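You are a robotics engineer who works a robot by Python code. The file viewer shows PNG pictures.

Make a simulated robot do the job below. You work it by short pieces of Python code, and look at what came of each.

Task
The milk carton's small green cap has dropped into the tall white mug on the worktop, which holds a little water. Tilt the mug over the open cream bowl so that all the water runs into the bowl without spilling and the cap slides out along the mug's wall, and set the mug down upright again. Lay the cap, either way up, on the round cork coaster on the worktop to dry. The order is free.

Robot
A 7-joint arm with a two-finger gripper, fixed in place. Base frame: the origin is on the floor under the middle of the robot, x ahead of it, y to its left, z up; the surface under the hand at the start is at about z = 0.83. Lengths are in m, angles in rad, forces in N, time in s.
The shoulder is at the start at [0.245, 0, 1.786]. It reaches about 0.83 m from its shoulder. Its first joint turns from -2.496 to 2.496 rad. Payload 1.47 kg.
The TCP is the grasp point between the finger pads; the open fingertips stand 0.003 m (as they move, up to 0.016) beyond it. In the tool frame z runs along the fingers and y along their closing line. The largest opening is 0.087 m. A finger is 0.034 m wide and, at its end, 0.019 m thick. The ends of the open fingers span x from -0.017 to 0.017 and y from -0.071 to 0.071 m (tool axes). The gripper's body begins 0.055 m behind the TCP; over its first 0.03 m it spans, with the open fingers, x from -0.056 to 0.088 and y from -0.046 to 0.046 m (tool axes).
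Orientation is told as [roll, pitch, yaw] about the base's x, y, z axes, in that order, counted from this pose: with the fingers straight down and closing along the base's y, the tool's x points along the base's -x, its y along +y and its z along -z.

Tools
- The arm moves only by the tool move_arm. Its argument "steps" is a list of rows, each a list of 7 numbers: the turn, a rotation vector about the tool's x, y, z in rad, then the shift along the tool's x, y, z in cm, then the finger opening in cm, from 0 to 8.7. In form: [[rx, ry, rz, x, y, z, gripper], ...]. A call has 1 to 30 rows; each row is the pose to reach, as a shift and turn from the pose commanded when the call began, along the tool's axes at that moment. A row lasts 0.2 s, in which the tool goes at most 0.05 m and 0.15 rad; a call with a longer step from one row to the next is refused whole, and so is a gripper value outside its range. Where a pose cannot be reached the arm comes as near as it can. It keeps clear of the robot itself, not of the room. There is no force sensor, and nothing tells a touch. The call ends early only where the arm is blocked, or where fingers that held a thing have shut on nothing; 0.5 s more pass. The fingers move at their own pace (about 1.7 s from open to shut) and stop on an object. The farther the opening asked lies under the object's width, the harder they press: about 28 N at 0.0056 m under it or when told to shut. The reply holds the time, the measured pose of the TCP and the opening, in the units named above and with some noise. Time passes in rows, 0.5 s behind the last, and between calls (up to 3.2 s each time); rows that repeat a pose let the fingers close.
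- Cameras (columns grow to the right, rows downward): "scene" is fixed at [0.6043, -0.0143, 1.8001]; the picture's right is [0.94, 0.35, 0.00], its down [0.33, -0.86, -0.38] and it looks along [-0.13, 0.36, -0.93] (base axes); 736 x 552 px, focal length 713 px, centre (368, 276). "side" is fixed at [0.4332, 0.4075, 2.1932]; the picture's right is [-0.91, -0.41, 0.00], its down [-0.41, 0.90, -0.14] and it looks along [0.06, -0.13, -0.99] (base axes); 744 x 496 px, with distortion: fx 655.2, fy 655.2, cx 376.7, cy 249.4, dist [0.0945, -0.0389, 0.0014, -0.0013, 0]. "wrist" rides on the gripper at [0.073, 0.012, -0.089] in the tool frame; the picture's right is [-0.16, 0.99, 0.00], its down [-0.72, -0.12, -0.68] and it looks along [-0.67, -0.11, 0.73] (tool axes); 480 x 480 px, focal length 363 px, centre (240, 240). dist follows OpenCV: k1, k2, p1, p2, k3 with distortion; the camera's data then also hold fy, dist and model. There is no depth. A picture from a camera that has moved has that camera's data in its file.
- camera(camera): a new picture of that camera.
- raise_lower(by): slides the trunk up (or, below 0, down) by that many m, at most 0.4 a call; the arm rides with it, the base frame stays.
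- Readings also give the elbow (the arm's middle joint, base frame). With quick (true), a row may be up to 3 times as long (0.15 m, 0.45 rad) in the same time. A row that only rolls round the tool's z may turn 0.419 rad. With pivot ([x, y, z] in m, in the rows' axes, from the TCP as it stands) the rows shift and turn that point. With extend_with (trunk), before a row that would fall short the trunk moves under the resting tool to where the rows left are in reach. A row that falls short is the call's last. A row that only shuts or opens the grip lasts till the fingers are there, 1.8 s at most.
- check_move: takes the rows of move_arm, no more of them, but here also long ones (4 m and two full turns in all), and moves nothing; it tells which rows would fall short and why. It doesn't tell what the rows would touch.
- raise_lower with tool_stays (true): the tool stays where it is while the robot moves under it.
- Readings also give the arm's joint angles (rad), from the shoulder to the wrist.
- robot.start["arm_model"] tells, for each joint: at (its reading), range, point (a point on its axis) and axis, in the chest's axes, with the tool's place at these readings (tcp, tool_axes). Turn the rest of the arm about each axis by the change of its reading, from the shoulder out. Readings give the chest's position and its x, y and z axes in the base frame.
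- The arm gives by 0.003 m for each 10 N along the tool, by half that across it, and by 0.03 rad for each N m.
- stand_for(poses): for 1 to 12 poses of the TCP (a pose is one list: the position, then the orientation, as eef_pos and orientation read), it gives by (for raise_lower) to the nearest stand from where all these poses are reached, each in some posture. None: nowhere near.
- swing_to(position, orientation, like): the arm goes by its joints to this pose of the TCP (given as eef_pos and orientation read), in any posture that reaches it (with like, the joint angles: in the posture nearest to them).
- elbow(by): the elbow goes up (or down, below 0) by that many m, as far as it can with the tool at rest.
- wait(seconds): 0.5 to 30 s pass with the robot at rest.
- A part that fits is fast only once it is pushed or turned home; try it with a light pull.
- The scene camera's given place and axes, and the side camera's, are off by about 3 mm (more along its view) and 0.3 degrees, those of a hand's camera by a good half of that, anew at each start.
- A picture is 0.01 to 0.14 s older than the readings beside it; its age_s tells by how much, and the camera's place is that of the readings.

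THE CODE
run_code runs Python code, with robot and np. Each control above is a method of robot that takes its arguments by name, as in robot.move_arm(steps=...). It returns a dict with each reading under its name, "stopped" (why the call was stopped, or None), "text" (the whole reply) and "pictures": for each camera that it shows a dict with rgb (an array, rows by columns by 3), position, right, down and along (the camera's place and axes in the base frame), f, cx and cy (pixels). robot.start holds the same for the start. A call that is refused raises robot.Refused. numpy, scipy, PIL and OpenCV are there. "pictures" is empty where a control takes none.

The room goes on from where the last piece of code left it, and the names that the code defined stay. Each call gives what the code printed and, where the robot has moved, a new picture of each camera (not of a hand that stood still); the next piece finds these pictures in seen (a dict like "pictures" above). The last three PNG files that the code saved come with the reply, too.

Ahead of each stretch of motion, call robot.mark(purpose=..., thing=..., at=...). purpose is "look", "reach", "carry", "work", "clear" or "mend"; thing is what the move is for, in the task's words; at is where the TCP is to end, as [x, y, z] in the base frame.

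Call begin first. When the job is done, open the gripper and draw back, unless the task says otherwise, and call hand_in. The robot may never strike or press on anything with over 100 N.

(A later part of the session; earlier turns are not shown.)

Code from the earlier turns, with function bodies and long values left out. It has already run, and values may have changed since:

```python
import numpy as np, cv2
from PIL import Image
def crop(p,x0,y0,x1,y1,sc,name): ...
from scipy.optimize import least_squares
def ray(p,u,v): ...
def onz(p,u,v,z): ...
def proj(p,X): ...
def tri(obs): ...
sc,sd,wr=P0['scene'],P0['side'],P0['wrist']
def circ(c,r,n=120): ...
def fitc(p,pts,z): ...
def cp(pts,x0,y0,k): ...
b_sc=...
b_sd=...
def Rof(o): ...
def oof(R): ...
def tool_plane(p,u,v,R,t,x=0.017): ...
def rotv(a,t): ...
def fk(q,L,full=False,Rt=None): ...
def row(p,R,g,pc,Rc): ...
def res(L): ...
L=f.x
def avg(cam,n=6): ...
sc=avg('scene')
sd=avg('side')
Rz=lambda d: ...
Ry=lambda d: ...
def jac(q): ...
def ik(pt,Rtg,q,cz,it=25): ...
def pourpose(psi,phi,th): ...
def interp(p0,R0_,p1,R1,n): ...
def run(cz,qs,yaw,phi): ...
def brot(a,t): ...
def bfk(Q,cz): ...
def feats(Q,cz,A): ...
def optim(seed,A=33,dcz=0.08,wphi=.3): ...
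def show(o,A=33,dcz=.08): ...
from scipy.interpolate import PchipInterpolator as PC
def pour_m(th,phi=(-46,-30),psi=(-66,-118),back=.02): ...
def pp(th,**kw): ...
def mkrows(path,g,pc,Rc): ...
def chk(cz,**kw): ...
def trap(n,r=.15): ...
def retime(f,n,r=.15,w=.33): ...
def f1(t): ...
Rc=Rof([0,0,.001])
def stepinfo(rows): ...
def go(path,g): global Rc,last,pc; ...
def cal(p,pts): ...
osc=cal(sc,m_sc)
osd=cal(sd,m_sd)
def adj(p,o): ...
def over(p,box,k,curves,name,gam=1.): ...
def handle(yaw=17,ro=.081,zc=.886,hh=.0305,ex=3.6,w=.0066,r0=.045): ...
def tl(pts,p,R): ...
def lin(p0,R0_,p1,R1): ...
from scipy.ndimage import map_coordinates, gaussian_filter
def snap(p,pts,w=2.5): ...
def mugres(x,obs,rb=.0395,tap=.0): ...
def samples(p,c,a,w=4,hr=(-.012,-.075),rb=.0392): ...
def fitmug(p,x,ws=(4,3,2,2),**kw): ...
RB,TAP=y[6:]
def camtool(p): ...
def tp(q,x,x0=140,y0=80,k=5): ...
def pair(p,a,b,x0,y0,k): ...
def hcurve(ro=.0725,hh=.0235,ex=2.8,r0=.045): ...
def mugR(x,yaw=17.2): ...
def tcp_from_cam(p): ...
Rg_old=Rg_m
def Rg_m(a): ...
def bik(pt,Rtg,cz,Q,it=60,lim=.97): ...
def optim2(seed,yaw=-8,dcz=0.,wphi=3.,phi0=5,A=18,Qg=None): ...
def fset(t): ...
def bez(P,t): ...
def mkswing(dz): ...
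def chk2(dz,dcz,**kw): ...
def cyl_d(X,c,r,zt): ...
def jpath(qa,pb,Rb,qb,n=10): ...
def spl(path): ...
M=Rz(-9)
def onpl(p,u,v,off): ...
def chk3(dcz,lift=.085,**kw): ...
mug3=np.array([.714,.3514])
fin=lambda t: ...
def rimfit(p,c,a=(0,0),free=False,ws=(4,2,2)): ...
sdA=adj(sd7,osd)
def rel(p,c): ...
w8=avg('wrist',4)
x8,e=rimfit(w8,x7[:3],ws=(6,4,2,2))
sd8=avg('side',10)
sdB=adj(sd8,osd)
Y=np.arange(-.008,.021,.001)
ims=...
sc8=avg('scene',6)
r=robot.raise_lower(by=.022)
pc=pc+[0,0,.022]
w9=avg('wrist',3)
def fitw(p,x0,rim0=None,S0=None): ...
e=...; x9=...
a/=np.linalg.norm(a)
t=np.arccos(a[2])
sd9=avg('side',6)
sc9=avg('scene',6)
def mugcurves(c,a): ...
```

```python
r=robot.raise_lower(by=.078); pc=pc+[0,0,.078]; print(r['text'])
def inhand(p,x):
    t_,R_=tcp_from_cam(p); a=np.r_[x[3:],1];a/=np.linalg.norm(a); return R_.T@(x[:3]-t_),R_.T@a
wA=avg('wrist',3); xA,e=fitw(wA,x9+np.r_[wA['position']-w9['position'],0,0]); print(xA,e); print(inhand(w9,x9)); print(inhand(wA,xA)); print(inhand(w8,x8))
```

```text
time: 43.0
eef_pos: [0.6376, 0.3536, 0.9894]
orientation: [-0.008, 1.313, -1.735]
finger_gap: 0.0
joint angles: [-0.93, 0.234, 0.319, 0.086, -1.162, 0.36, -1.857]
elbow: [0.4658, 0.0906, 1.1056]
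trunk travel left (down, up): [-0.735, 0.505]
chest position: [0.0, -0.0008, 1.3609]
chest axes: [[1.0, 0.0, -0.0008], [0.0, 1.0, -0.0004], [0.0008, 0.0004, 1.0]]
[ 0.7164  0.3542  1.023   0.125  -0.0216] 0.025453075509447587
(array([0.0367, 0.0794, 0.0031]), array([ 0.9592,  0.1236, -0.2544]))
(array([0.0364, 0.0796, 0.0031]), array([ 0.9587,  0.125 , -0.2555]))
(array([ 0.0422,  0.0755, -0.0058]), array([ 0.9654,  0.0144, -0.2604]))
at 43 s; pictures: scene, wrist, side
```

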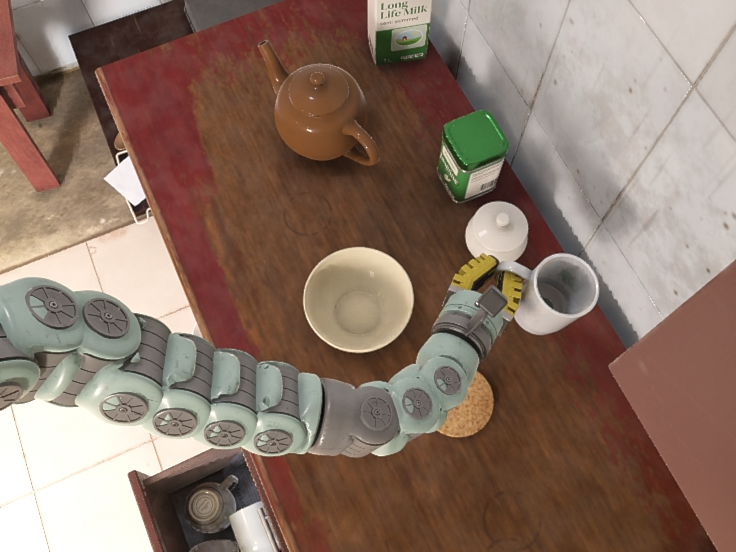

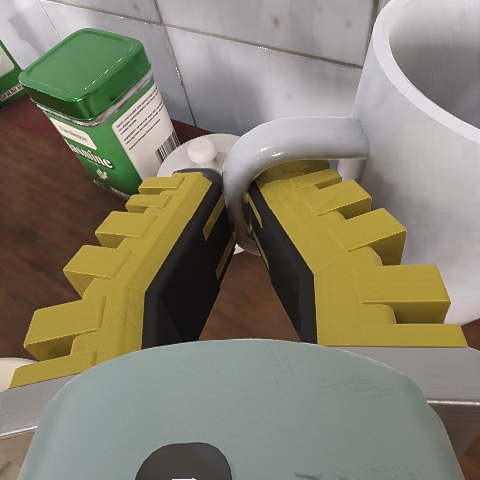

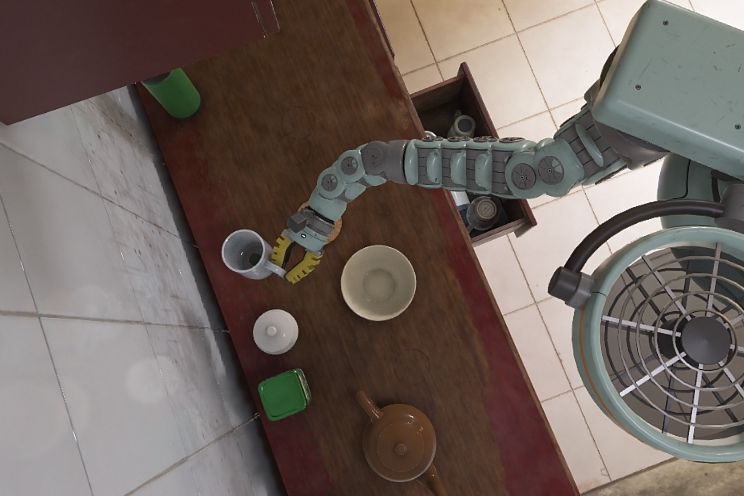

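```python
for z in[.888,.892,.896]: print(z,fitc(adj(sc,osc),b_sc,z),fitc(adj(sd,osd),b_sd,z))
bowl=np.array([.4765,.3007]); CZ=1.36
def setframe(c_t,a_t):
    global Rmt,cmt
    X=c_t-[0,0,.003]; X-=a_t*(X@a_t); X/=np.linalg.norm(X); Rmt=np.c_[X,np.cross(a_t,X),a_t]; cmt=c_t+[0,0,.002]
setframe(*inhand(wA,xA)); print(Rmt)
fh=PC([0,30,45,60,75,90,105,120,135,150],[1.035,1.008,.982,.950,.928,.912,.901,.893,.890,.890])
def pq(th,psi=(-15,-50),back=.02):
    ps_=psi[0]+(psi[1]-psi[0])*(th-30)/105; Rm=Rz(ps_)@Ry(th); lip=np.r_[bowl,fh(th)]+Rz(ps_)@[-back,0,0]
    R=Rm@Rmt.T; return lip-Rm@[.04,0,0]-R@cmt,R
qnow=np.array(r['joint angles'])
for psi in[(20,-30),(0,-40),(-15,-50),(-30,-30),(-45,-45),(-60,-70)]:
    path=[lin(pc,Rc,*pq(30,psi))(t) for t in(.25,.5,.75)]+[pq(th,psi) for th in range(30,146,5)]
    q=qnow;Qs=[]
    for p,R in path: q,e,pts=ik(p,R,q,CZ,8); Qs.append(np.r_[q,e*1000,pts[:,2].min()])
    print(psi,robot.check_move(steps=mkrows(path,0,pc,Rc))['text'][:130]); print(np.array(Qs)[[3,9,15,21,26]].round(2))
```

```text
0.888 [0.4758 0.3013 0.0764 0.0007] [0.4765 0.2998 0.0757 0.0005]
0.892 [0.4764 0.3    0.0761 0.0007] [0.4763 0.3001 0.0755 0.0005]
0.896 [0.4769 0.2986 0.0758 0.0007] [0.4762 0.3005 0.0752 0.0005]
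[[-0.0873  0.2707  0.9587]
 [ 0.9842 -0.1253  0.125 ]
 [ 0.154   0.9545 -0.2555]]
(20, -30) every row is in reach
[[-0.32 -0.11  0.37  0.55 -1.26  0.42 -0.85  0.    1.06]
 [-0.53 -0.1   0.33  0.53 -1.36  0.35 -0.24  0.    1.05]
 [-0.65 -0.07  0.29  0.47 -1.25  0.3   0.13  0.    1.04]
 [-0.66 -0.04  0.24  0.39 -0.97  0.27  0.23  0.    1.02]
 [-0.64 -0.03  0.18  0.32 -0.64  0.29  0.19  0.    0.97]]
(0, -40) every row is in reach
[[-0.72 -0.18  0.28  0.61 -1.98  0.22 -0.27  0.    1.06]
 [-0.81 -0.14  0.22  0.57 -2.03  0.22  0.25  0.    1.05]
 [-0.79 -0.11  0.24  0.51 -1.66  0.17  0.44  0.    1.04]
 [-0.74 -0.09  0.2   0.43 -0.96  0.16  0.17  0.    1.02]
 [-0.66 -0.07  0.13  0.35 -0.54  0.22  0.01  0.    0.97]]
(-15, -50) every row is in reach
[[-1.28 -0.17 -0.03  0.61 -2.86  0.22  0.31 56.03  1.05]
 [-1.05 -0.14 -0.23  0.57 -2.72  0.24  0.1   0.    1.05]
 [-0.78 -0.13 -0.13  0.53 -2.29  0.22  0.4   0.    1.04]
 [-0.72 -0.11  0.04  0.46 -1.33  0.12  0.24  0.    1.02]
 [-0.6  -0.1   0.01  0.38 -0.6   0.19 -0.15  0.    0.97]]
(-30, -30) every row is in reach
[[ -1.64  -0.14  -0.16   0.65  -2.86   0.33   0.72 255.31   1.07]
 [ -1.29  -0.14   0.12   0.59  -2.86   0.23   1.36 116.98   1.05]
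 [ -0.73  -0.12  -0.03   0.53  -2.11   0.23   0.4    0.     1.04]
 [ -0.66  -0.07   0.19   0.42  -1.06   0.22   0.24   0.     1.02]
 [ -0.64  -0.01   0.19   0.29  -0.69   0.33   0.24   0.     0.97]]
(-45, -45) every row is in reach
[[-1.82 -0.02  0.14  0.49 -0.85 -0.43 -1.61  0.    1.05]
 [-1.45 -0.06 -0.09  0.52 -0.83 -0.24 -1.54  0.    1.05]
 [-1.16 -0.11  0.04  0.52 -0.35 -0.12 -1.23  0.    1.04]
 [-0.94 -0.12  0.19  0.46 -0.11  0.04 -0.69  0.    1.02]
 [-0.8  -0.08  0.18  0.35 -0.21  0.2  -0.2   0.    0.97]]
(-60, -70) every row is in reach
[[-1.8   0.08  0.08  0.39 -1.04 -0.46 -1.48  0.    1.06]
 [-1.39  0.03 -0.21  0.43 -1.42 -0.28 -1.16  0.    1.05]
 [-1.27 -0.05 -0.19  0.47 -1.42 -0.18 -0.62  0.    1.04]
 [-1.23 -0.1  -0.03  0.45 -1.72 -0.18  0.52  0.    1.02]
 [-1.41 -0.12  0.1   0.39 -1.85 -0.31  1.41  0.    0.97]]
at 43 s; pictures: scene, wrist, side
```

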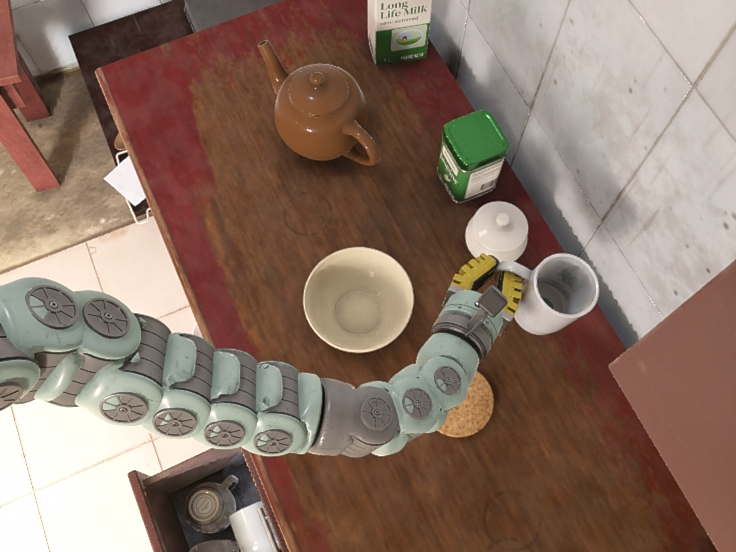

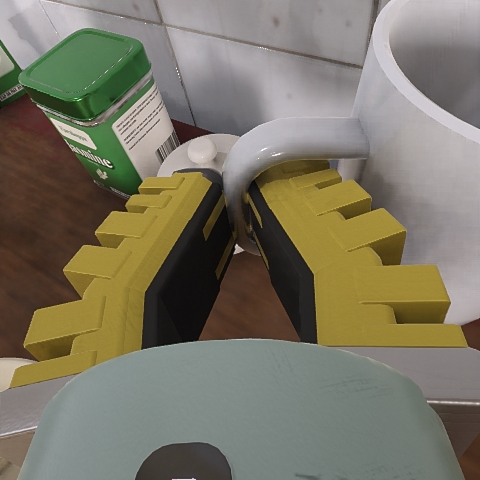

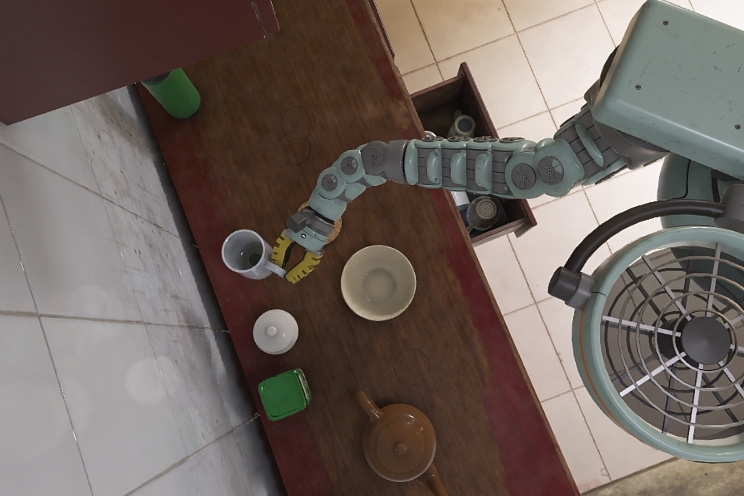

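```python
PSI=(15,-30); bowl=np.array([.4765,.3005]); p_lift,R_lift=pc.copy(),Rc.copy()
def mugpts(p,R):
    t=np.linspace(0,2*np.pi,48); P=np.array([[.0402*np.cos(a),.0402*np.sin(a),h] for a in t for h in np.linspace(0,-.105,22)]); return (P@Rmt.T+cmt)@R.T+p
def clear(p,R):
    X=mugpts(p,R); return np.hypot(np.linalg.norm(X[:,:2]-bowl,axis=1)-.0745,X[:,2]-.892).min()
way=[(pc,Rc),lin(pc,Rc,*pq(22,PSI))(.45),lin(pc,Rc,*pq(26,PSI))(.88),pq(40,PSI),pq(55,PSI)]
path=retime(spl(way),22,.3); rows=mkrows(path,0,pc,Rc); print(stepinfo(rows),min(clear(*x) for x in path))
t_=robot.check_move(steps=mkrows(path+[pq(th,PSI) for th in(70,85,100,115,130,145)],0,pc,Rc))['text']; print(t_)
if t_.startswith('every') and min(clear(*x) for x in path)>.012:
    robot.mark(purpose='carry',thing='tall white mug',at=list(map(float,path[-1][0])))
    r=go(path,0.)
```

```text
(np.float64(0.09888600451893127), np.float64(0.09827049646400951), np.float64(3.0625509749135915)) 0.02132705129455565
every row is in reach
time: 47.9
eef_pos: [0.3553, 0.2868, 1.0309]
orientation: [-1.217, 0.672, -2.717]
finger_gap: 0.0
joint angles: [-0.67, -0.122, 0.525, 0.548, -1.08, 0.206, -0.335]
elbow: [0.3483, -0.0666, 1.0971]
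joints allow a turn about the tool's z of: [3.491, -2.618]
trunk travel left (down, up): [-0.735, 0.505]
chest position: [0.0003, -0.0007, 1.3604]
chest axes: [[1.0, 0.0, -0.0002], [0.0, 1.0, -0.0002], [0.0002, 0.0002, 1.0]]
err [0.0003 0.0002 0.0009] [ 0.0018 -0.0008 -0.0019]
at 48 s; pictures: scene, wrist, side
```

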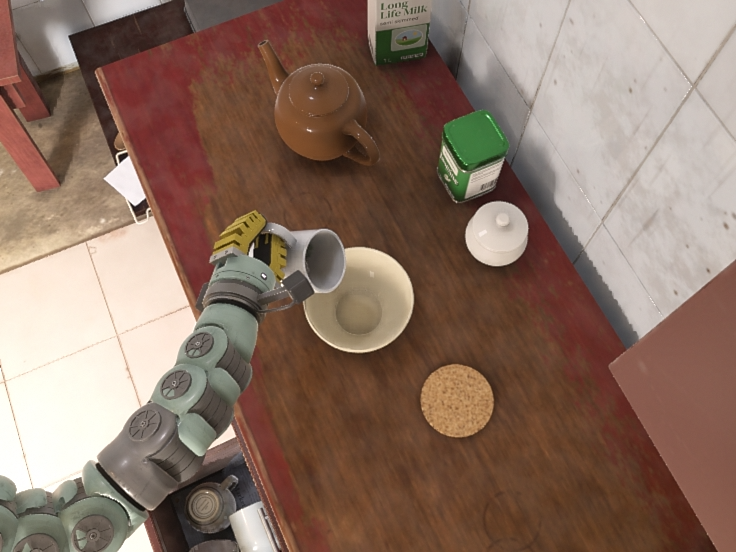

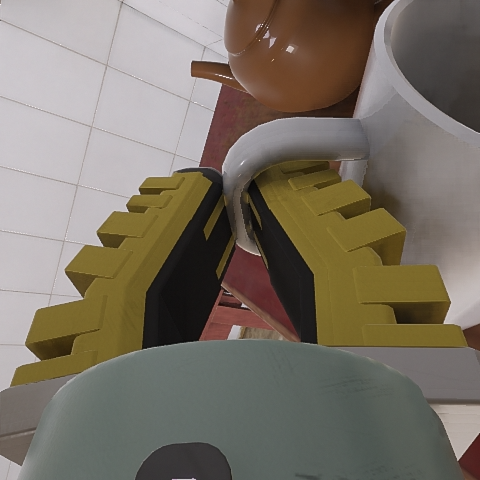

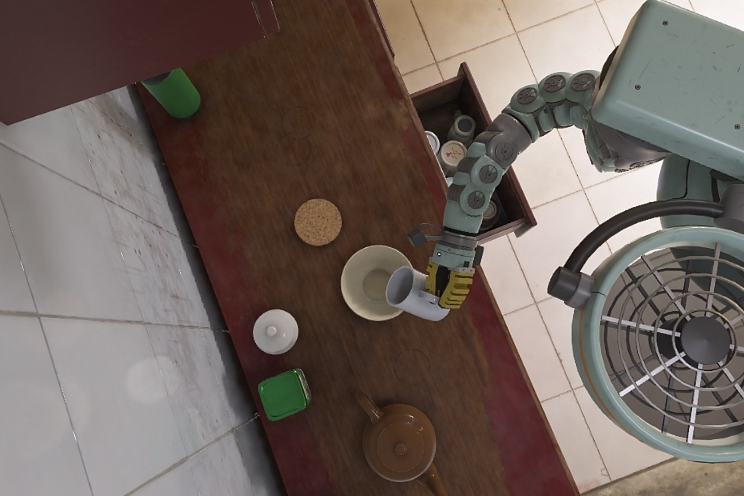

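```python
def cam_level(p):   # wrist picture put into the frame of the first in-hand fit
    q=dict(wA); q['rgb']=p['rgb']; return q
def hand_fit(p,x0):
    x,e=rimfit(cam_level(p),x0[:3],x0[3:],free=True,ws=(5,3,2,2)); c_t,a_t=inhand(wA,x); t_,R_=tcp_from_cam(p); a=R_@a_t; c=R_@c_t+t_
    d=np.array([0,0,-1.])+a*a[2]; d/=np.linalg.norm(d)
    print('in hand',c_t,a_t,'res',round(e,3),'tilt %.1f'%np.degrees(np.arccos(a[2])),'lip',c+.04*d); return x
xB=hand_fit(seen['wrist'],xA)
ths=PC([0,4,22,27,30],[55,64,90,99,102])(np.arange(1,31)); path=[pq(t,PSI) for t in ths]; print(min(clear(*x) for x in path))
t_=robot.check_move(steps=mkrows(path,0,pc,Rc))['text']; print(t_)
if t_.startswith('every') and np.linalg.norm(xB[:3]-xA[:3])<.005:
    robot.mark(purpose='work',thing='tall white mug, pouring its water into the cream bowl',at=list(map(float,path[-1][0])))
    r=go(path,0.)
```

```text
in hand [0.0367 0.0792 0.0004] [ 0.9594  0.1156 -0.2573] res 0.026 tilt 54.4 lip [0.4576 0.2973 0.962 ]
0.019666926020600127
every row is in reach
time: 57.6
eef_pos: [0.4388, 0.3048, 1.0249]
orientation: [-1.467, -0.114, 3.138]
finger_gap: 0.0
joint angles: [-0.822, -0.075, 0.384, 0.436, -0.859, 0.211, 0.086]
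elbow: [0.3561, -0.0427, 1.0621]
joints allow a turn about the tool's z of: [3.84, -3.142]
trunk travel left (down, up): [-0.735, 0.505]
chest position: [0.0003, -0.0007, 1.3604]
chest axes: [[1.0, 0.0, -0.0002], [0.0, 1.0, -0.0002], [0.0002, 0.0002, 1.0]]
err [ 0.0006 -0.0016 -0.0004] [-0.0055 -0.0002 -0.0021]
at 58 s; pictures: scene, wrist, side
```

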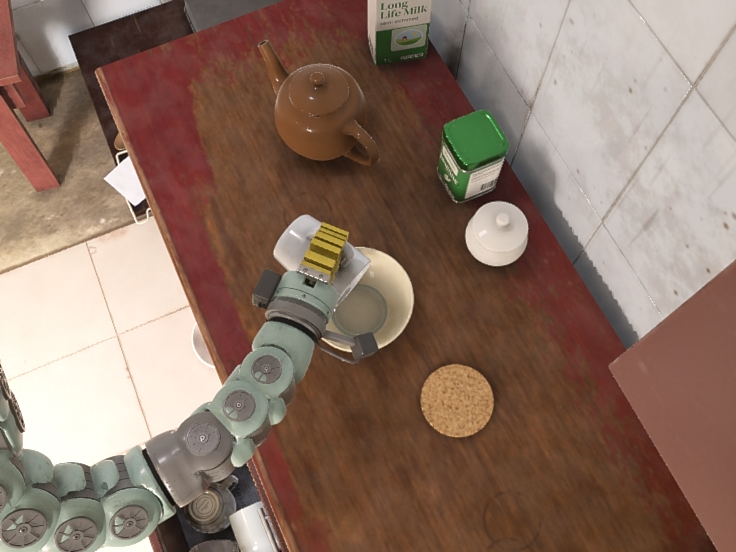

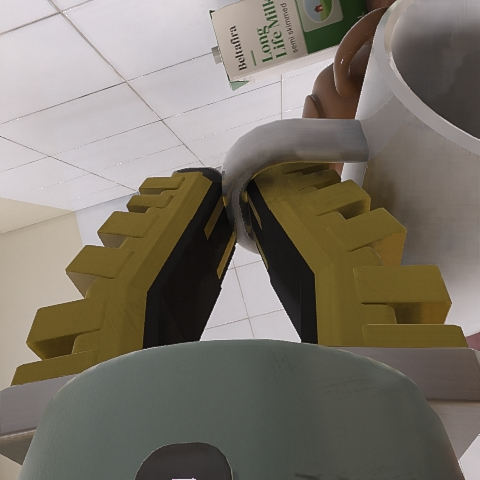

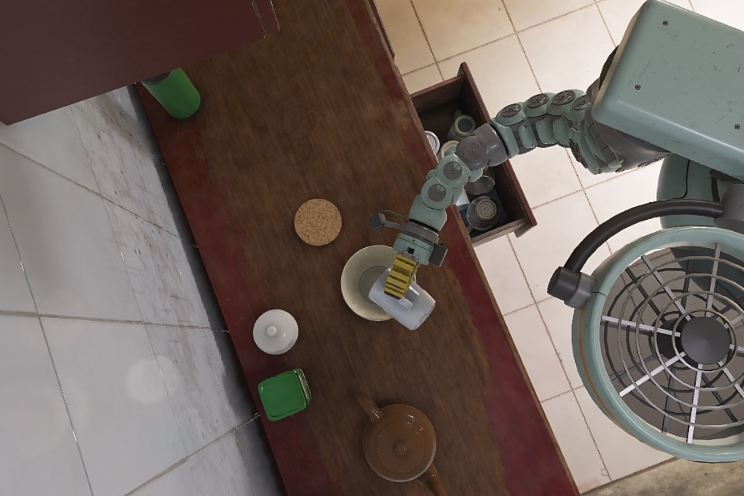

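```python
xB=hand_fit(seen['wrist'],xB)
ths=102+(124-102)*trap(14,.25); path=[pq(t,PSI) for t in ths]; print(min(clear(*x) for x in path))
for th in(124,135,145):
    p,R=pq(th,PSI); c=p+R@[.085,.014,-.1]; print(th,'camera',c,np.linalg.norm(c[:2]-bowl))
t_=robot.check_move(steps=mkrows(path,0,pc,Rc))['text']; print(t_)
if t_.startswith('every') and np.linalg.norm(xB[:3]-xA[:3])<.008:
    robot.mark(purpose='work',thing='tall white mug, sliding the green cap out into the cream bowl',at=list(map(float,path[-1][0])))
    r=go(path,0.)
    crop(avg('scene',3),290,205,440,375,6,'a.png'); crop(avg('side',3),325,220,445,335,8,'b.png')
```

```text
in hand [ 0.0376  0.0783 -0.0033] [ 0.9604  0.0955 -0.2615] res 0.028 tilt 100.2 lip [0.4612 0.2984 0.9047]
0.021901512221343376
124 camera [0.5368 0.1847 0.959 ] 0.13053540941998643
135 camera [0.5362 0.1749 0.9322] 0.13906406770302707
145 camera [0.531  0.1678 0.9082] 0.14344944183035713
every row is in reach
time: 61.6
eef_pos: [0.4831, 0.2925, 1.0115]
orientation: [-1.585, -0.482, 3.014]
finger_gap: 0.0
joint angles: [-0.75, -0.051, 0.279, 0.374, -0.752, 0.251, 0.152]
elbow: [0.3427, -0.0317, 1.0408]
joints allow a turn about the tool's z of: [4.014, -3.316]
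trunk travel left (down, up): [-0.735, 0.505]
chest position: [0.0001, 0.0006, 1.3611]
chest axes: [[1.0, 0.0, -0.0003], [0.0, 1.0, -0.0002], [0.0003, 0.0002, 1.0]]
err [ 0.0008  0.     -0.0008] [-0.0026  0.0001  0.0046]
at 62 s; pictures: scene, wrist, side, a.png, b.png
```

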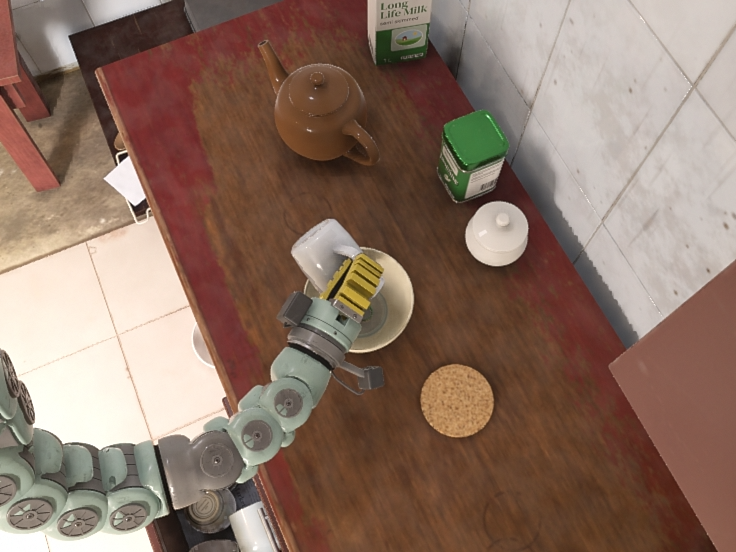

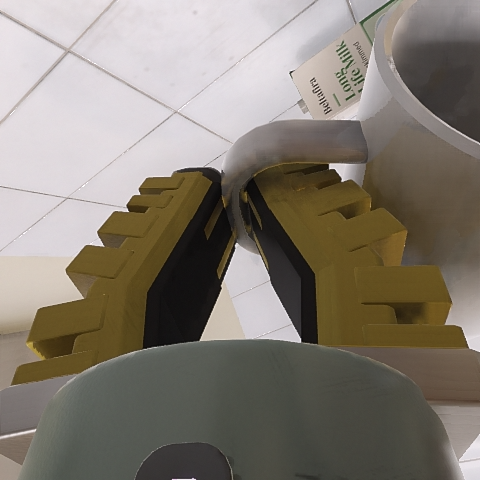

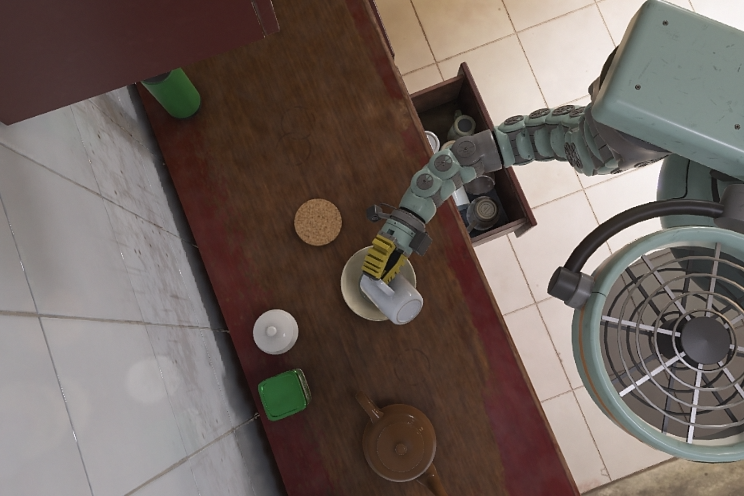

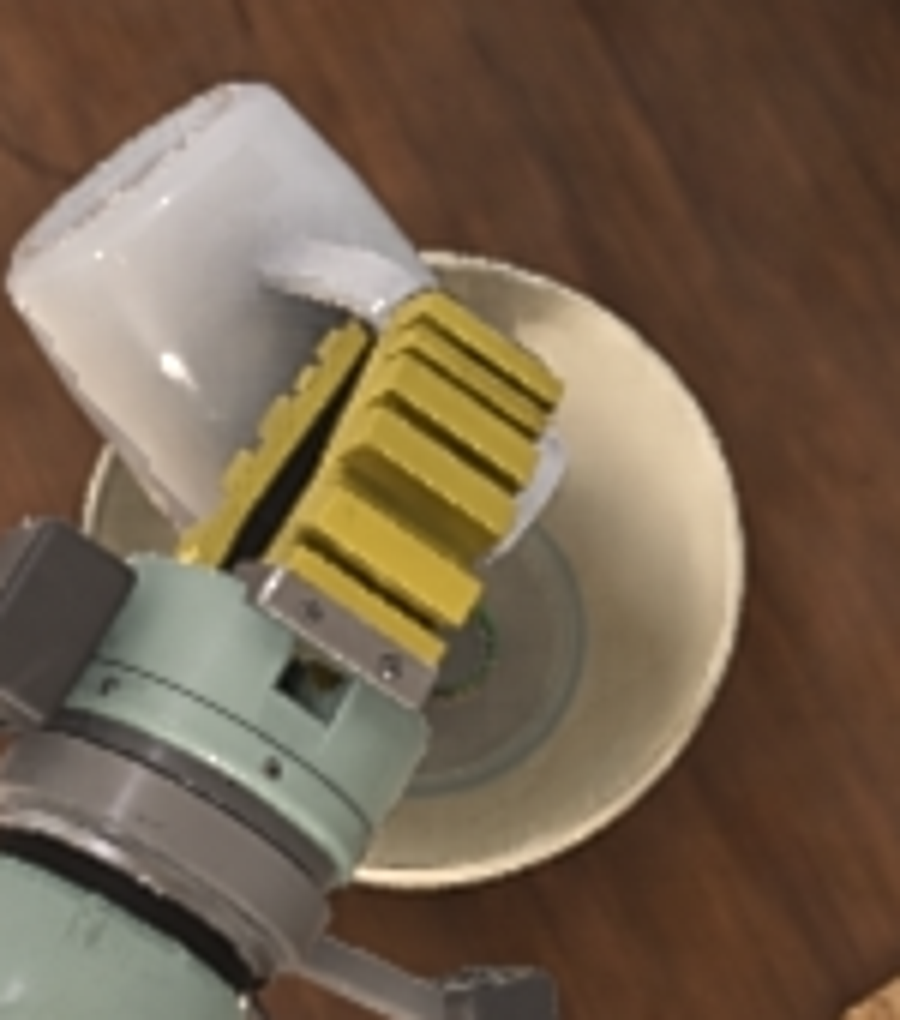

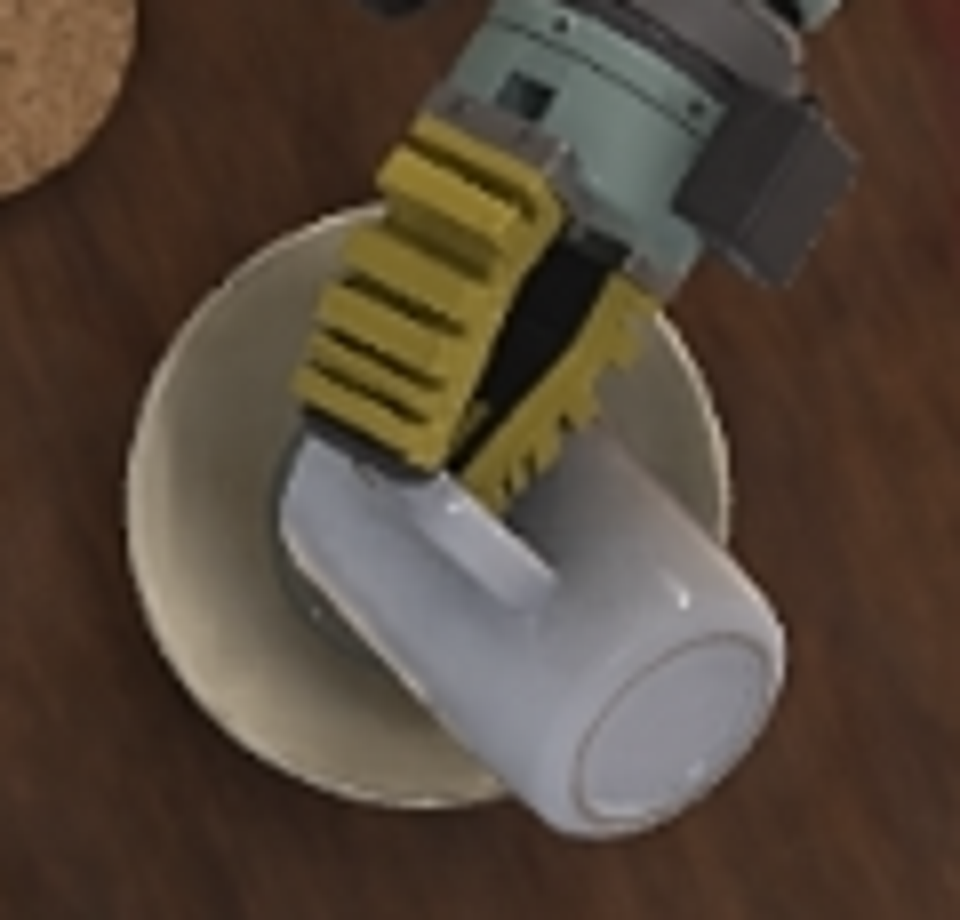

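```python
xB=hand_fit(seen['wrist'],xB)
place=np.array([.724,.348]); YP=-4
def upright(c_t,a_t,z):
    a_t=a_t/np.linalg.norm(a_t); X=c_t-[0,0,.003]; X-=a_t*(X@a_t); X/=np.linalg.norm(X); R=Rz(YP)@np.c_[X,np.cross(a_t,X),a_t].T
    return np.r_[place,z]-R@c_t,R
pu,Ru=upright(np.array([.0367,.0793,.0015]),np.array([.959,.119,-.256]),.9354+.105)
way=[pq(t,PSI) for t in(124,108,92,76,60)]+[(lambda x:(x[0]+[0,0,.006],x[1]))(lin(*pq(38,PSI),pu,Ru)(t)) for t in(.08,.5)]+[(pu,Ru)]
path=retime(spl(way),30,.17); rows=mkrows(path,0,pc,Rc); cl=min(clear(*x) for x in path); print(stepinfo(rows),cl,pu,Ru[:,2])
t_=robot.check_move(steps=rows)['text']; print(t_)
if t_.startswith('every') and cl>.012 and stepinfo(rows)[0]<.15:
    robot.mark(purpose='carry',thing='tall white mug',at=list(map(float,pu-[0,0,.105])))
    r=go(path,0.); wC=avg('wrist',3); xC=hand_fit(wC,(xA+xB)/2)
    scC=avg('scene',5); sdC=avg('side',5); crop(scC,300,240,420,360,8,'a.png'); crop(sdC,335,240,425,330,10,'b.png')
```

```text
in hand [ 0.0398  0.0788 -0.0021] [ 0.9441  0.0289 -0.3285] res 0.053 tilt 117.8 lip [0.4653 0.3022 0.8874]
(np.float64(0.11511779164168799), np.float64(0.1144457988127309), np.float64(3.3897183535087154)) 0.017986887227780066 [0.6487 0.3504 0.9961] [ 0.2004  0.9457 -0.2561]
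every row is in reach
time: 68.2
eef_pos: [0.6479, 0.3504, 0.9959]
orientation: [0.41, 1.287, -1.35]
finger_gap: 0.0
joint angles: [-0.721, 0.22, 0.218, 0.147, -1.365, 0.326, -1.826]
elbow: [0.4671, 0.0828, 1.094]
joints allow a turn about the tool's z of: [5.76, -1.222]
trunk travel left (down, up): [-0.735, 0.505]
chest position: [-0.0002, -0.0009, 1.3606]
chest axes: [[1.0, 0.0, -0.0004], [0.0, 1.0, -0.0002], [0.0004, 0.0002, 1.0]]
err [-0.0008  0.     -0.0002] [0.0008 0.0074 0.0025]
in hand [ 0.0664  0.0496 -0.103 ] [0.9203 0.2634 0.2893] res 0.0 tilt 33.1 lip [0.686  0.2949 1.0694]
at 68 s; pictures: scene, wrist, side, a.png, b.png
```

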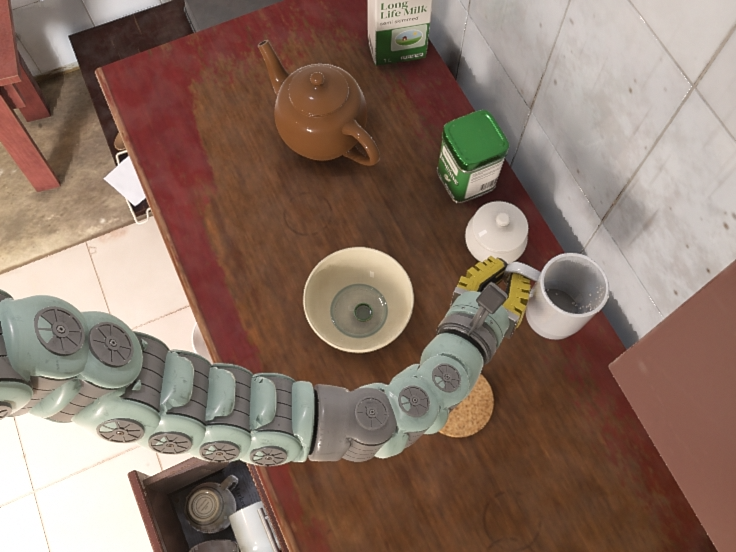

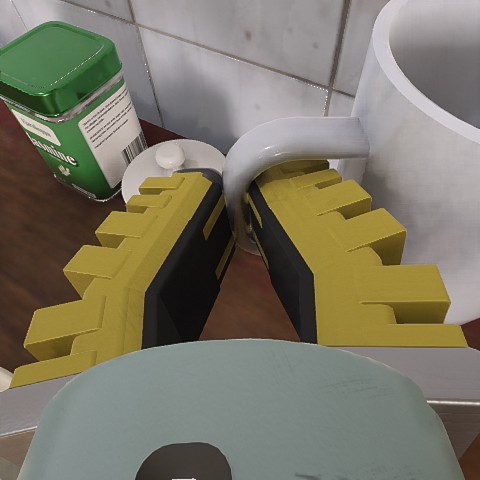

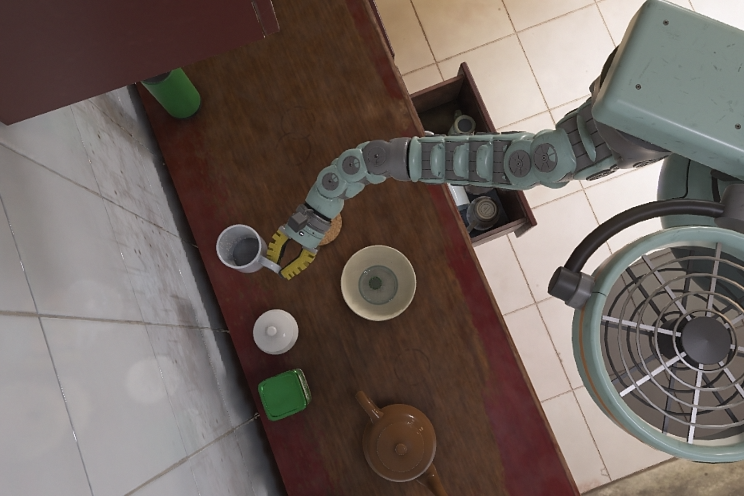

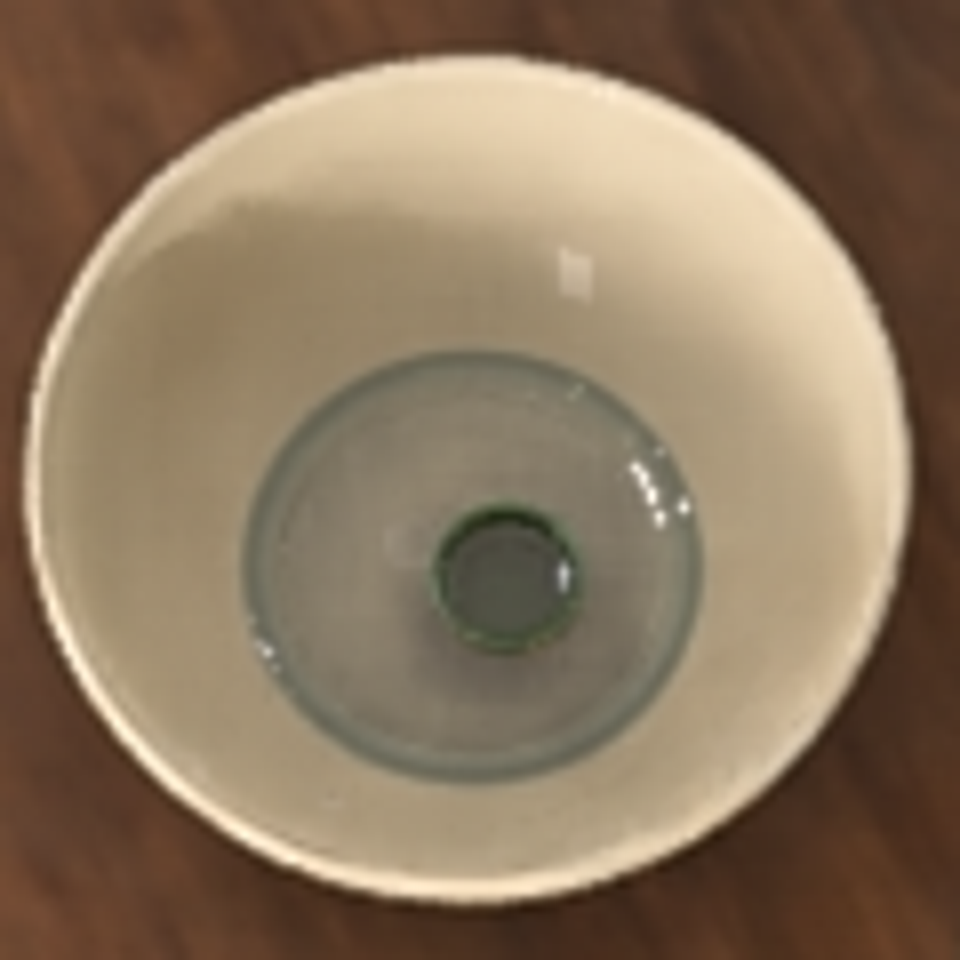

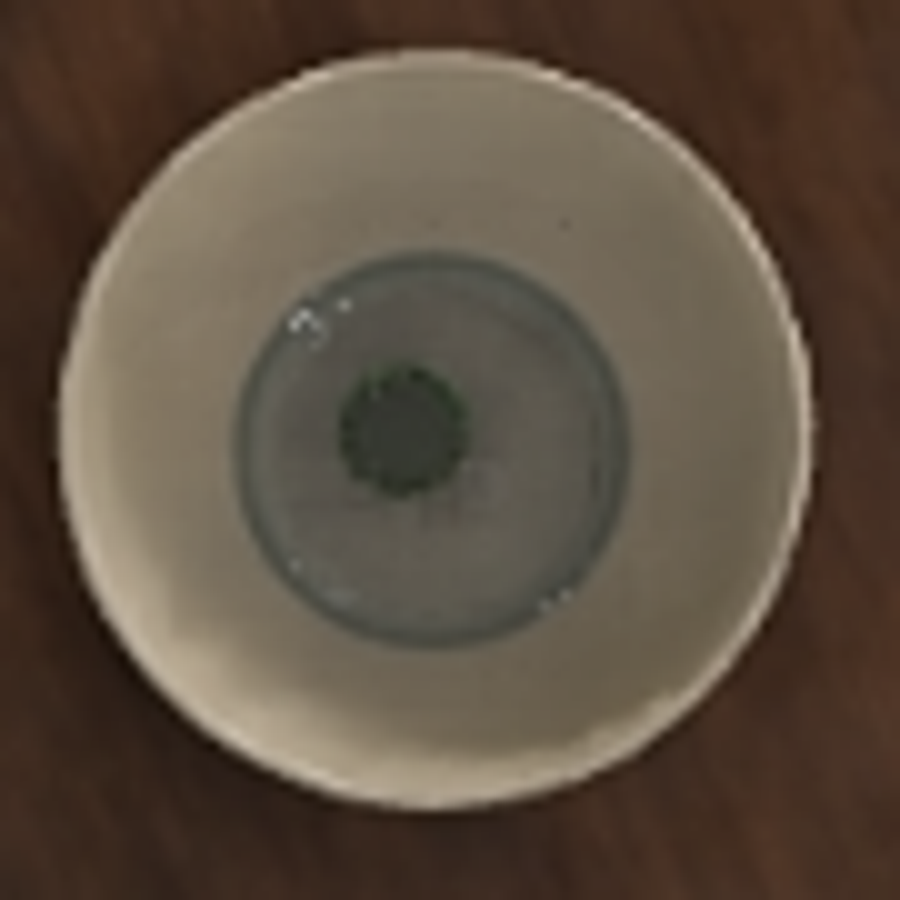

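```python
xC=hand_fit(wC,xA); c_t,a_t=inhand(wA,xC); tC,RC=tcp_from_cam(wC); print('rim centre',tC+RC@c_t,'axis',RC@a_t,tC,fk(np.array(r['joint angles']),L)[0]+r['chest position'])
scA,sdA=adj(scC,osc),adj(sdC,osd)
print('cap rim',tri([(scA,300+507/8,240+579/8),(sdA,335+40.4,240+43.0)]))
print('water',tri([(scA,300+472/8,240+567/8),(sdA,335+43.2,240+45.0)]))
print('bowl floor',tri([(adj(sc,osc),290+476/7,235+538/7),(adj(sd,osd),330+440/9,235+455/9)]))
print('bowl rim',tri([(scA,300+468/8,240+483/8),(sdA,335+43.5,240+42.9)]))
print('coaster',tri([(adj(sc,osc),457.5,400.8),(adj(sd,osd),318.2,222.3),(wr,391.5,134)]))
over(scC,(510,245,620,345),9,[],'a.png',.7); over(sdC,(210,218,285,285),13,[],'b.png',.6)
print(robot.check_move(steps=mkrows([(pc+[0,0,-.008],Rc),(pc-.04*Rc[:,2],Rc)],0,pc,Rc))['text'])
```

```text
in hand [0.0364 0.0796 0.0032] [ 0.958   0.1245 -0.2581] res 0.022 tilt 0.7 lip [0.7622 0.3471 1.0378]
rim centre [0.7226 0.3522 1.0385] axis [ 0.0088 -0.0011  0.9999] [0.6464 0.3529 0.9951] [0.6476 0.3499 0.9954]
cap rim (array([0.4835, 0.2994, 0.843 ]), [array([ 0.1, -0. ]), array([ 0., -0.])])
water (array([0.4766, 0.3005, 0.8395]), [array([ 0.2, -0. ]), array([ 0.1, -0. ])])
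bowl floor (array([0.475 , 0.3005, 0.8337]), [array([ 0.2, -0. ]), array([ 0.1, -0. ])])
bowl rim (array([0.4763, 0.2999, 0.8839]), [array([ 0.1, -0. ]), array([ 0.1, -0. ])])
coaster (array([0.6477, 0.2305, 0.8298]), [array([-0.1, -0.8]), array([-0.2, -0.3]), array([-0.5, -0.2])])
every row is in reach
at 68 s; pictures: scene, wrist, side, a.png, b.png
```

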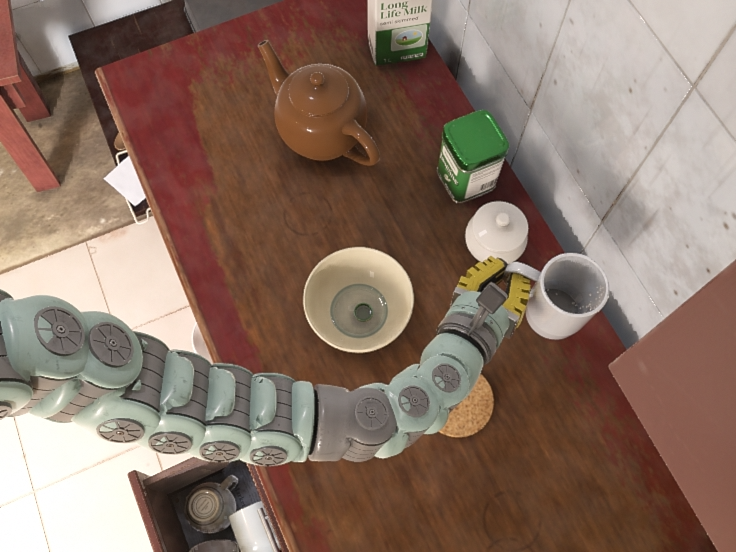

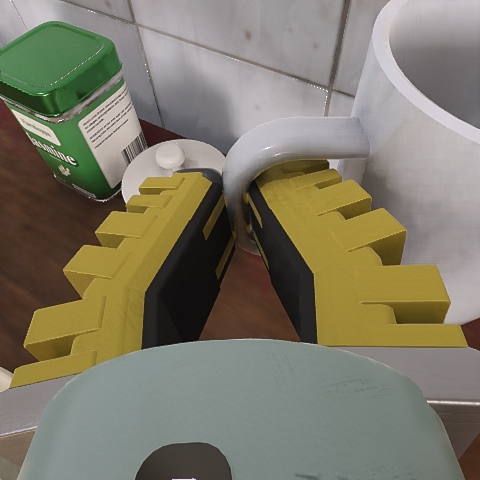

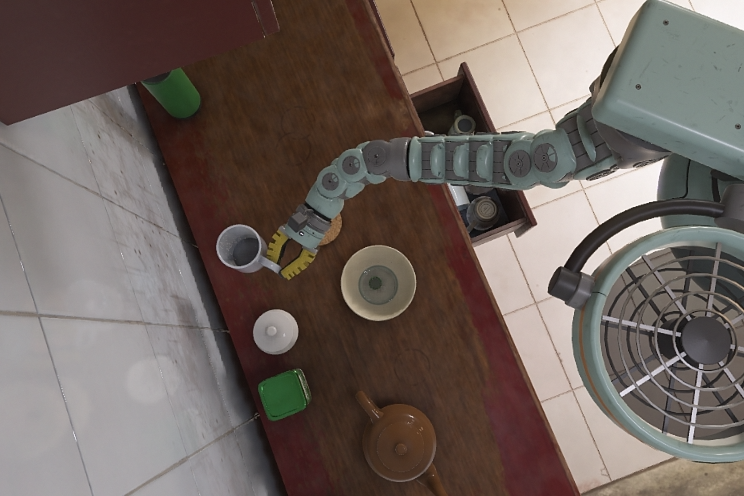

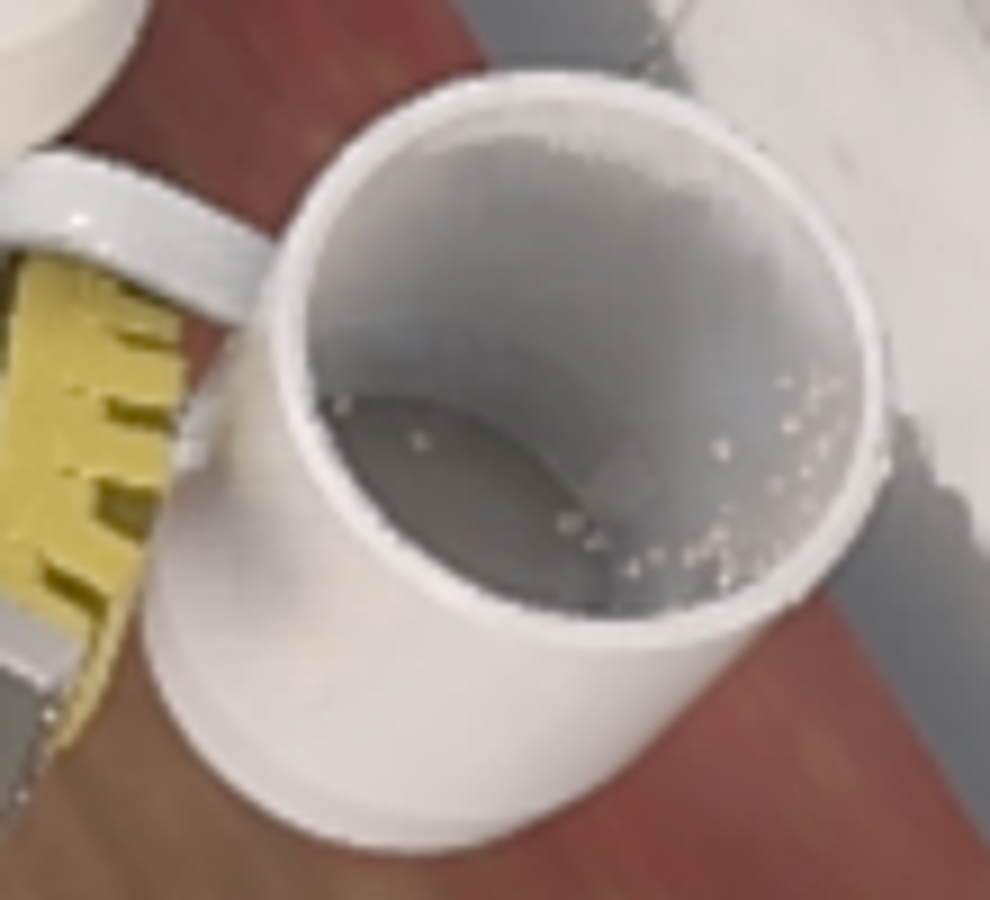

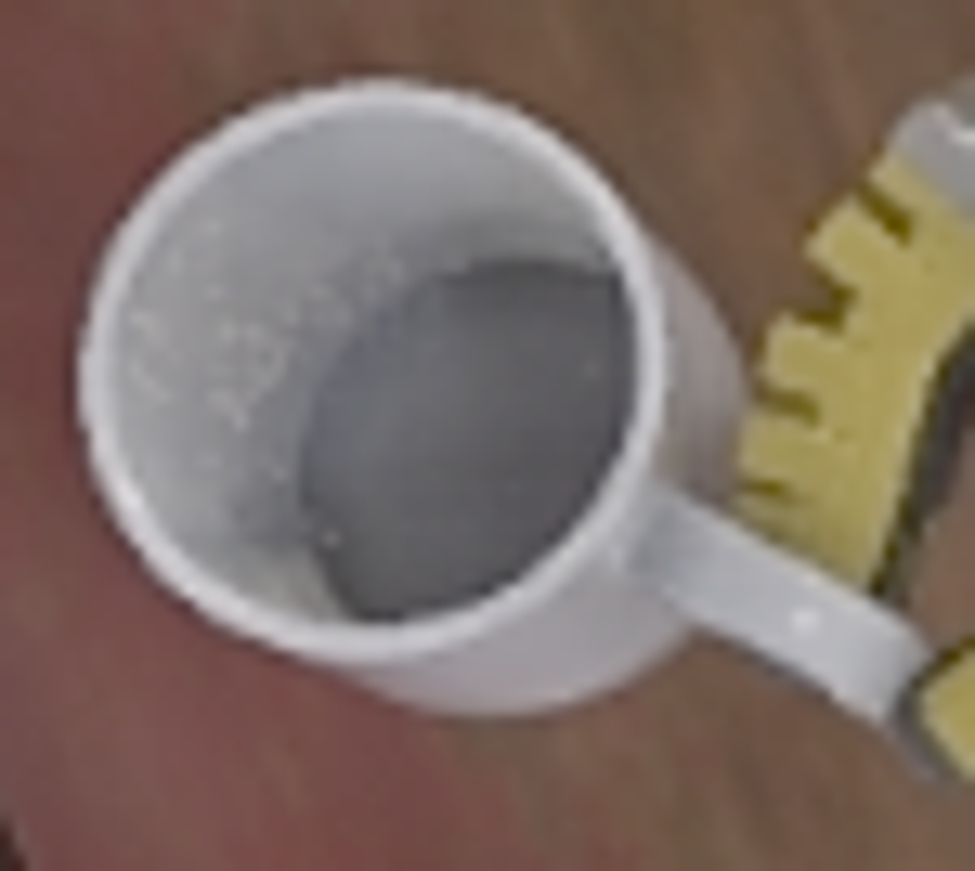

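```python
cap=np.array([.4835,.2994]); coaster=np.array([.6477,.2305])
Rdown=lambda h,a=90:Rz(h)@Rg_old(a)
p_set=pc+[0,0,-.1045]; R_set=Rc.copy(); back=-np.r_[Rc[:2,2],0]/np.linalg.norm(Rc[:2,2]); back=Rz(4)@back
p_rel=p_set+.04*back+[0,0,.006]
def chk4(up,h,hc):
    s0=np.array([0,0,.098]); s1=s0-[0,0,up]
    pa=np.r_[cap,.93]
    path=[(p_set+s0,R_set),(p_rel+s0,R_set)]
    st=p_rel+[0,0,up]; f=lin(st,R_set,pa,Rdown(h))
    path+=[(f(t)[0]+s1+[0,0,max(0,.99-f(.5)[0][2])*4*t*(1-t)],f(t)[1]) for t in(.25,.5,.75,1)]
    path+=[(np.r_[cap,.848]+s1,Rdown(h)),(np.r_[cap,.93]+s1,Rdown(h)),(np.r_[coaster,.91]+s1,Rdown(hc)),(np.r_[coaster,.845]+s1,Rdown(hc))]
    q=np.array(r['joint angles']);Qs=[]
    for p,R in path: q,e,pts=ik(p,R,q,1.36,30); Qs.append(np.r_[q,e])
    return robot.check_move(steps=mkrows(path,0,pc,Rc))['text'][:110],np.array(Qs)[[5,9]].round(2).tolist()
for up in[0,.06,.12,.18]:
    for h in[0,40]: print(up,h,*chk4(up,h,h))
```

```text
0 0 would fall short: row 6, 8, 10 (row 6: joint 3, 6 at its end (1 is at the shoulder); short by 0.007 m and 0.07 [[-1.29, 0.21, 0.52, 0.39, -2.09, 0.68, 1.29, 0.05], [-0.93, 0.38, 0.27, 0.07, -2.86, 0.5, 0.42, 0.02]]
0 40 would fall short: row 6, 8, 10 (row 6: joint 3, 6 at its end (1 is at the shoulder); short by 0.008 m and 0.05 [[-1.29, 0.21, 0.52, 0.39, -2.09, 0.68, 0.59, 0.05], [-0.93, 0.38, 0.27, 0.07, -2.86, 0.5, -0.28, 0.02]]
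0.06 0 would fall short: row 9, 10 (row 9: joint 5 at its end (1 is at the shoulder); short by 0.006 m and 0.0 rad; t [[-1.32, 0.17, 0.46, 0.36, -2.27, 0.67, 1.21, 0.0], [-0.55, 0.44, 0.02, -0.05, -2.86, 0.37, 0.45, 0.09]]
0.06 40 would fall short: row 9, 10 (row 9: joint 5 at its end (1 is at the shoulder); short by 0.007 m and 0.0 rad; t [[-1.32, 0.17, 0.46, 0.36, -2.27, 0.67, 0.51, 0.0], [-0.55, 0.44, 0.02, -0.05, -2.86, 0.37, -0.25, 0.09]]
0.12 0 would fall short: row 9, 10 (row 9: joint 5 at its end (1 is at the shoulder); short by 0.036 m and 0.0 rad; t [[-1.41, 0.16, 0.42, 0.3, -2.39, 0.59, 1.12, 0.0], [-0.54, 0.39, 0.01, -0.04, -2.86, 0.33, 0.49, 0.09]]
0.12 40 would fall short: row 9, 10 (row 9: joint 5 at its end (1 is at the shoulder); short by 0.036 m and 0.0 rad; t [[-1.41, 0.16, 0.42, 0.3, -2.39, 0.59, 0.42, 0.0], [-0.54, 0.39, 0.01, -0.04, -2.86, 0.33, -0.21, 0.09]]
0.18 0 would fall short: row 7, 9, 10 (row 7: joint 5 at its end (1 is at the shoulder); short by 0.025 m and 0.0 rad [[-1.5, 0.18, 0.38, 0.19, -2.5, 0.49, 0.97, 0.0], [-0.55, 0.3, 0.01, 0.06, -2.86, 0.36, 0.61, 0.1]]
0.18 40 would fall short: row 7, 9, 10 (row 7: joint 5 at its end (1 is at the shoulder); short by 0.024 m and 0.0 rad [[-1.5, 0.18, 0.38, 0.19, -2.51, 0.49, 0.27, 0.0], [-0.55, 0.29, 0.01, 0.07, -2.86, 0.37, -0.09, 0.1]]
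at 68 s; pictures: scene, wrist, side
```

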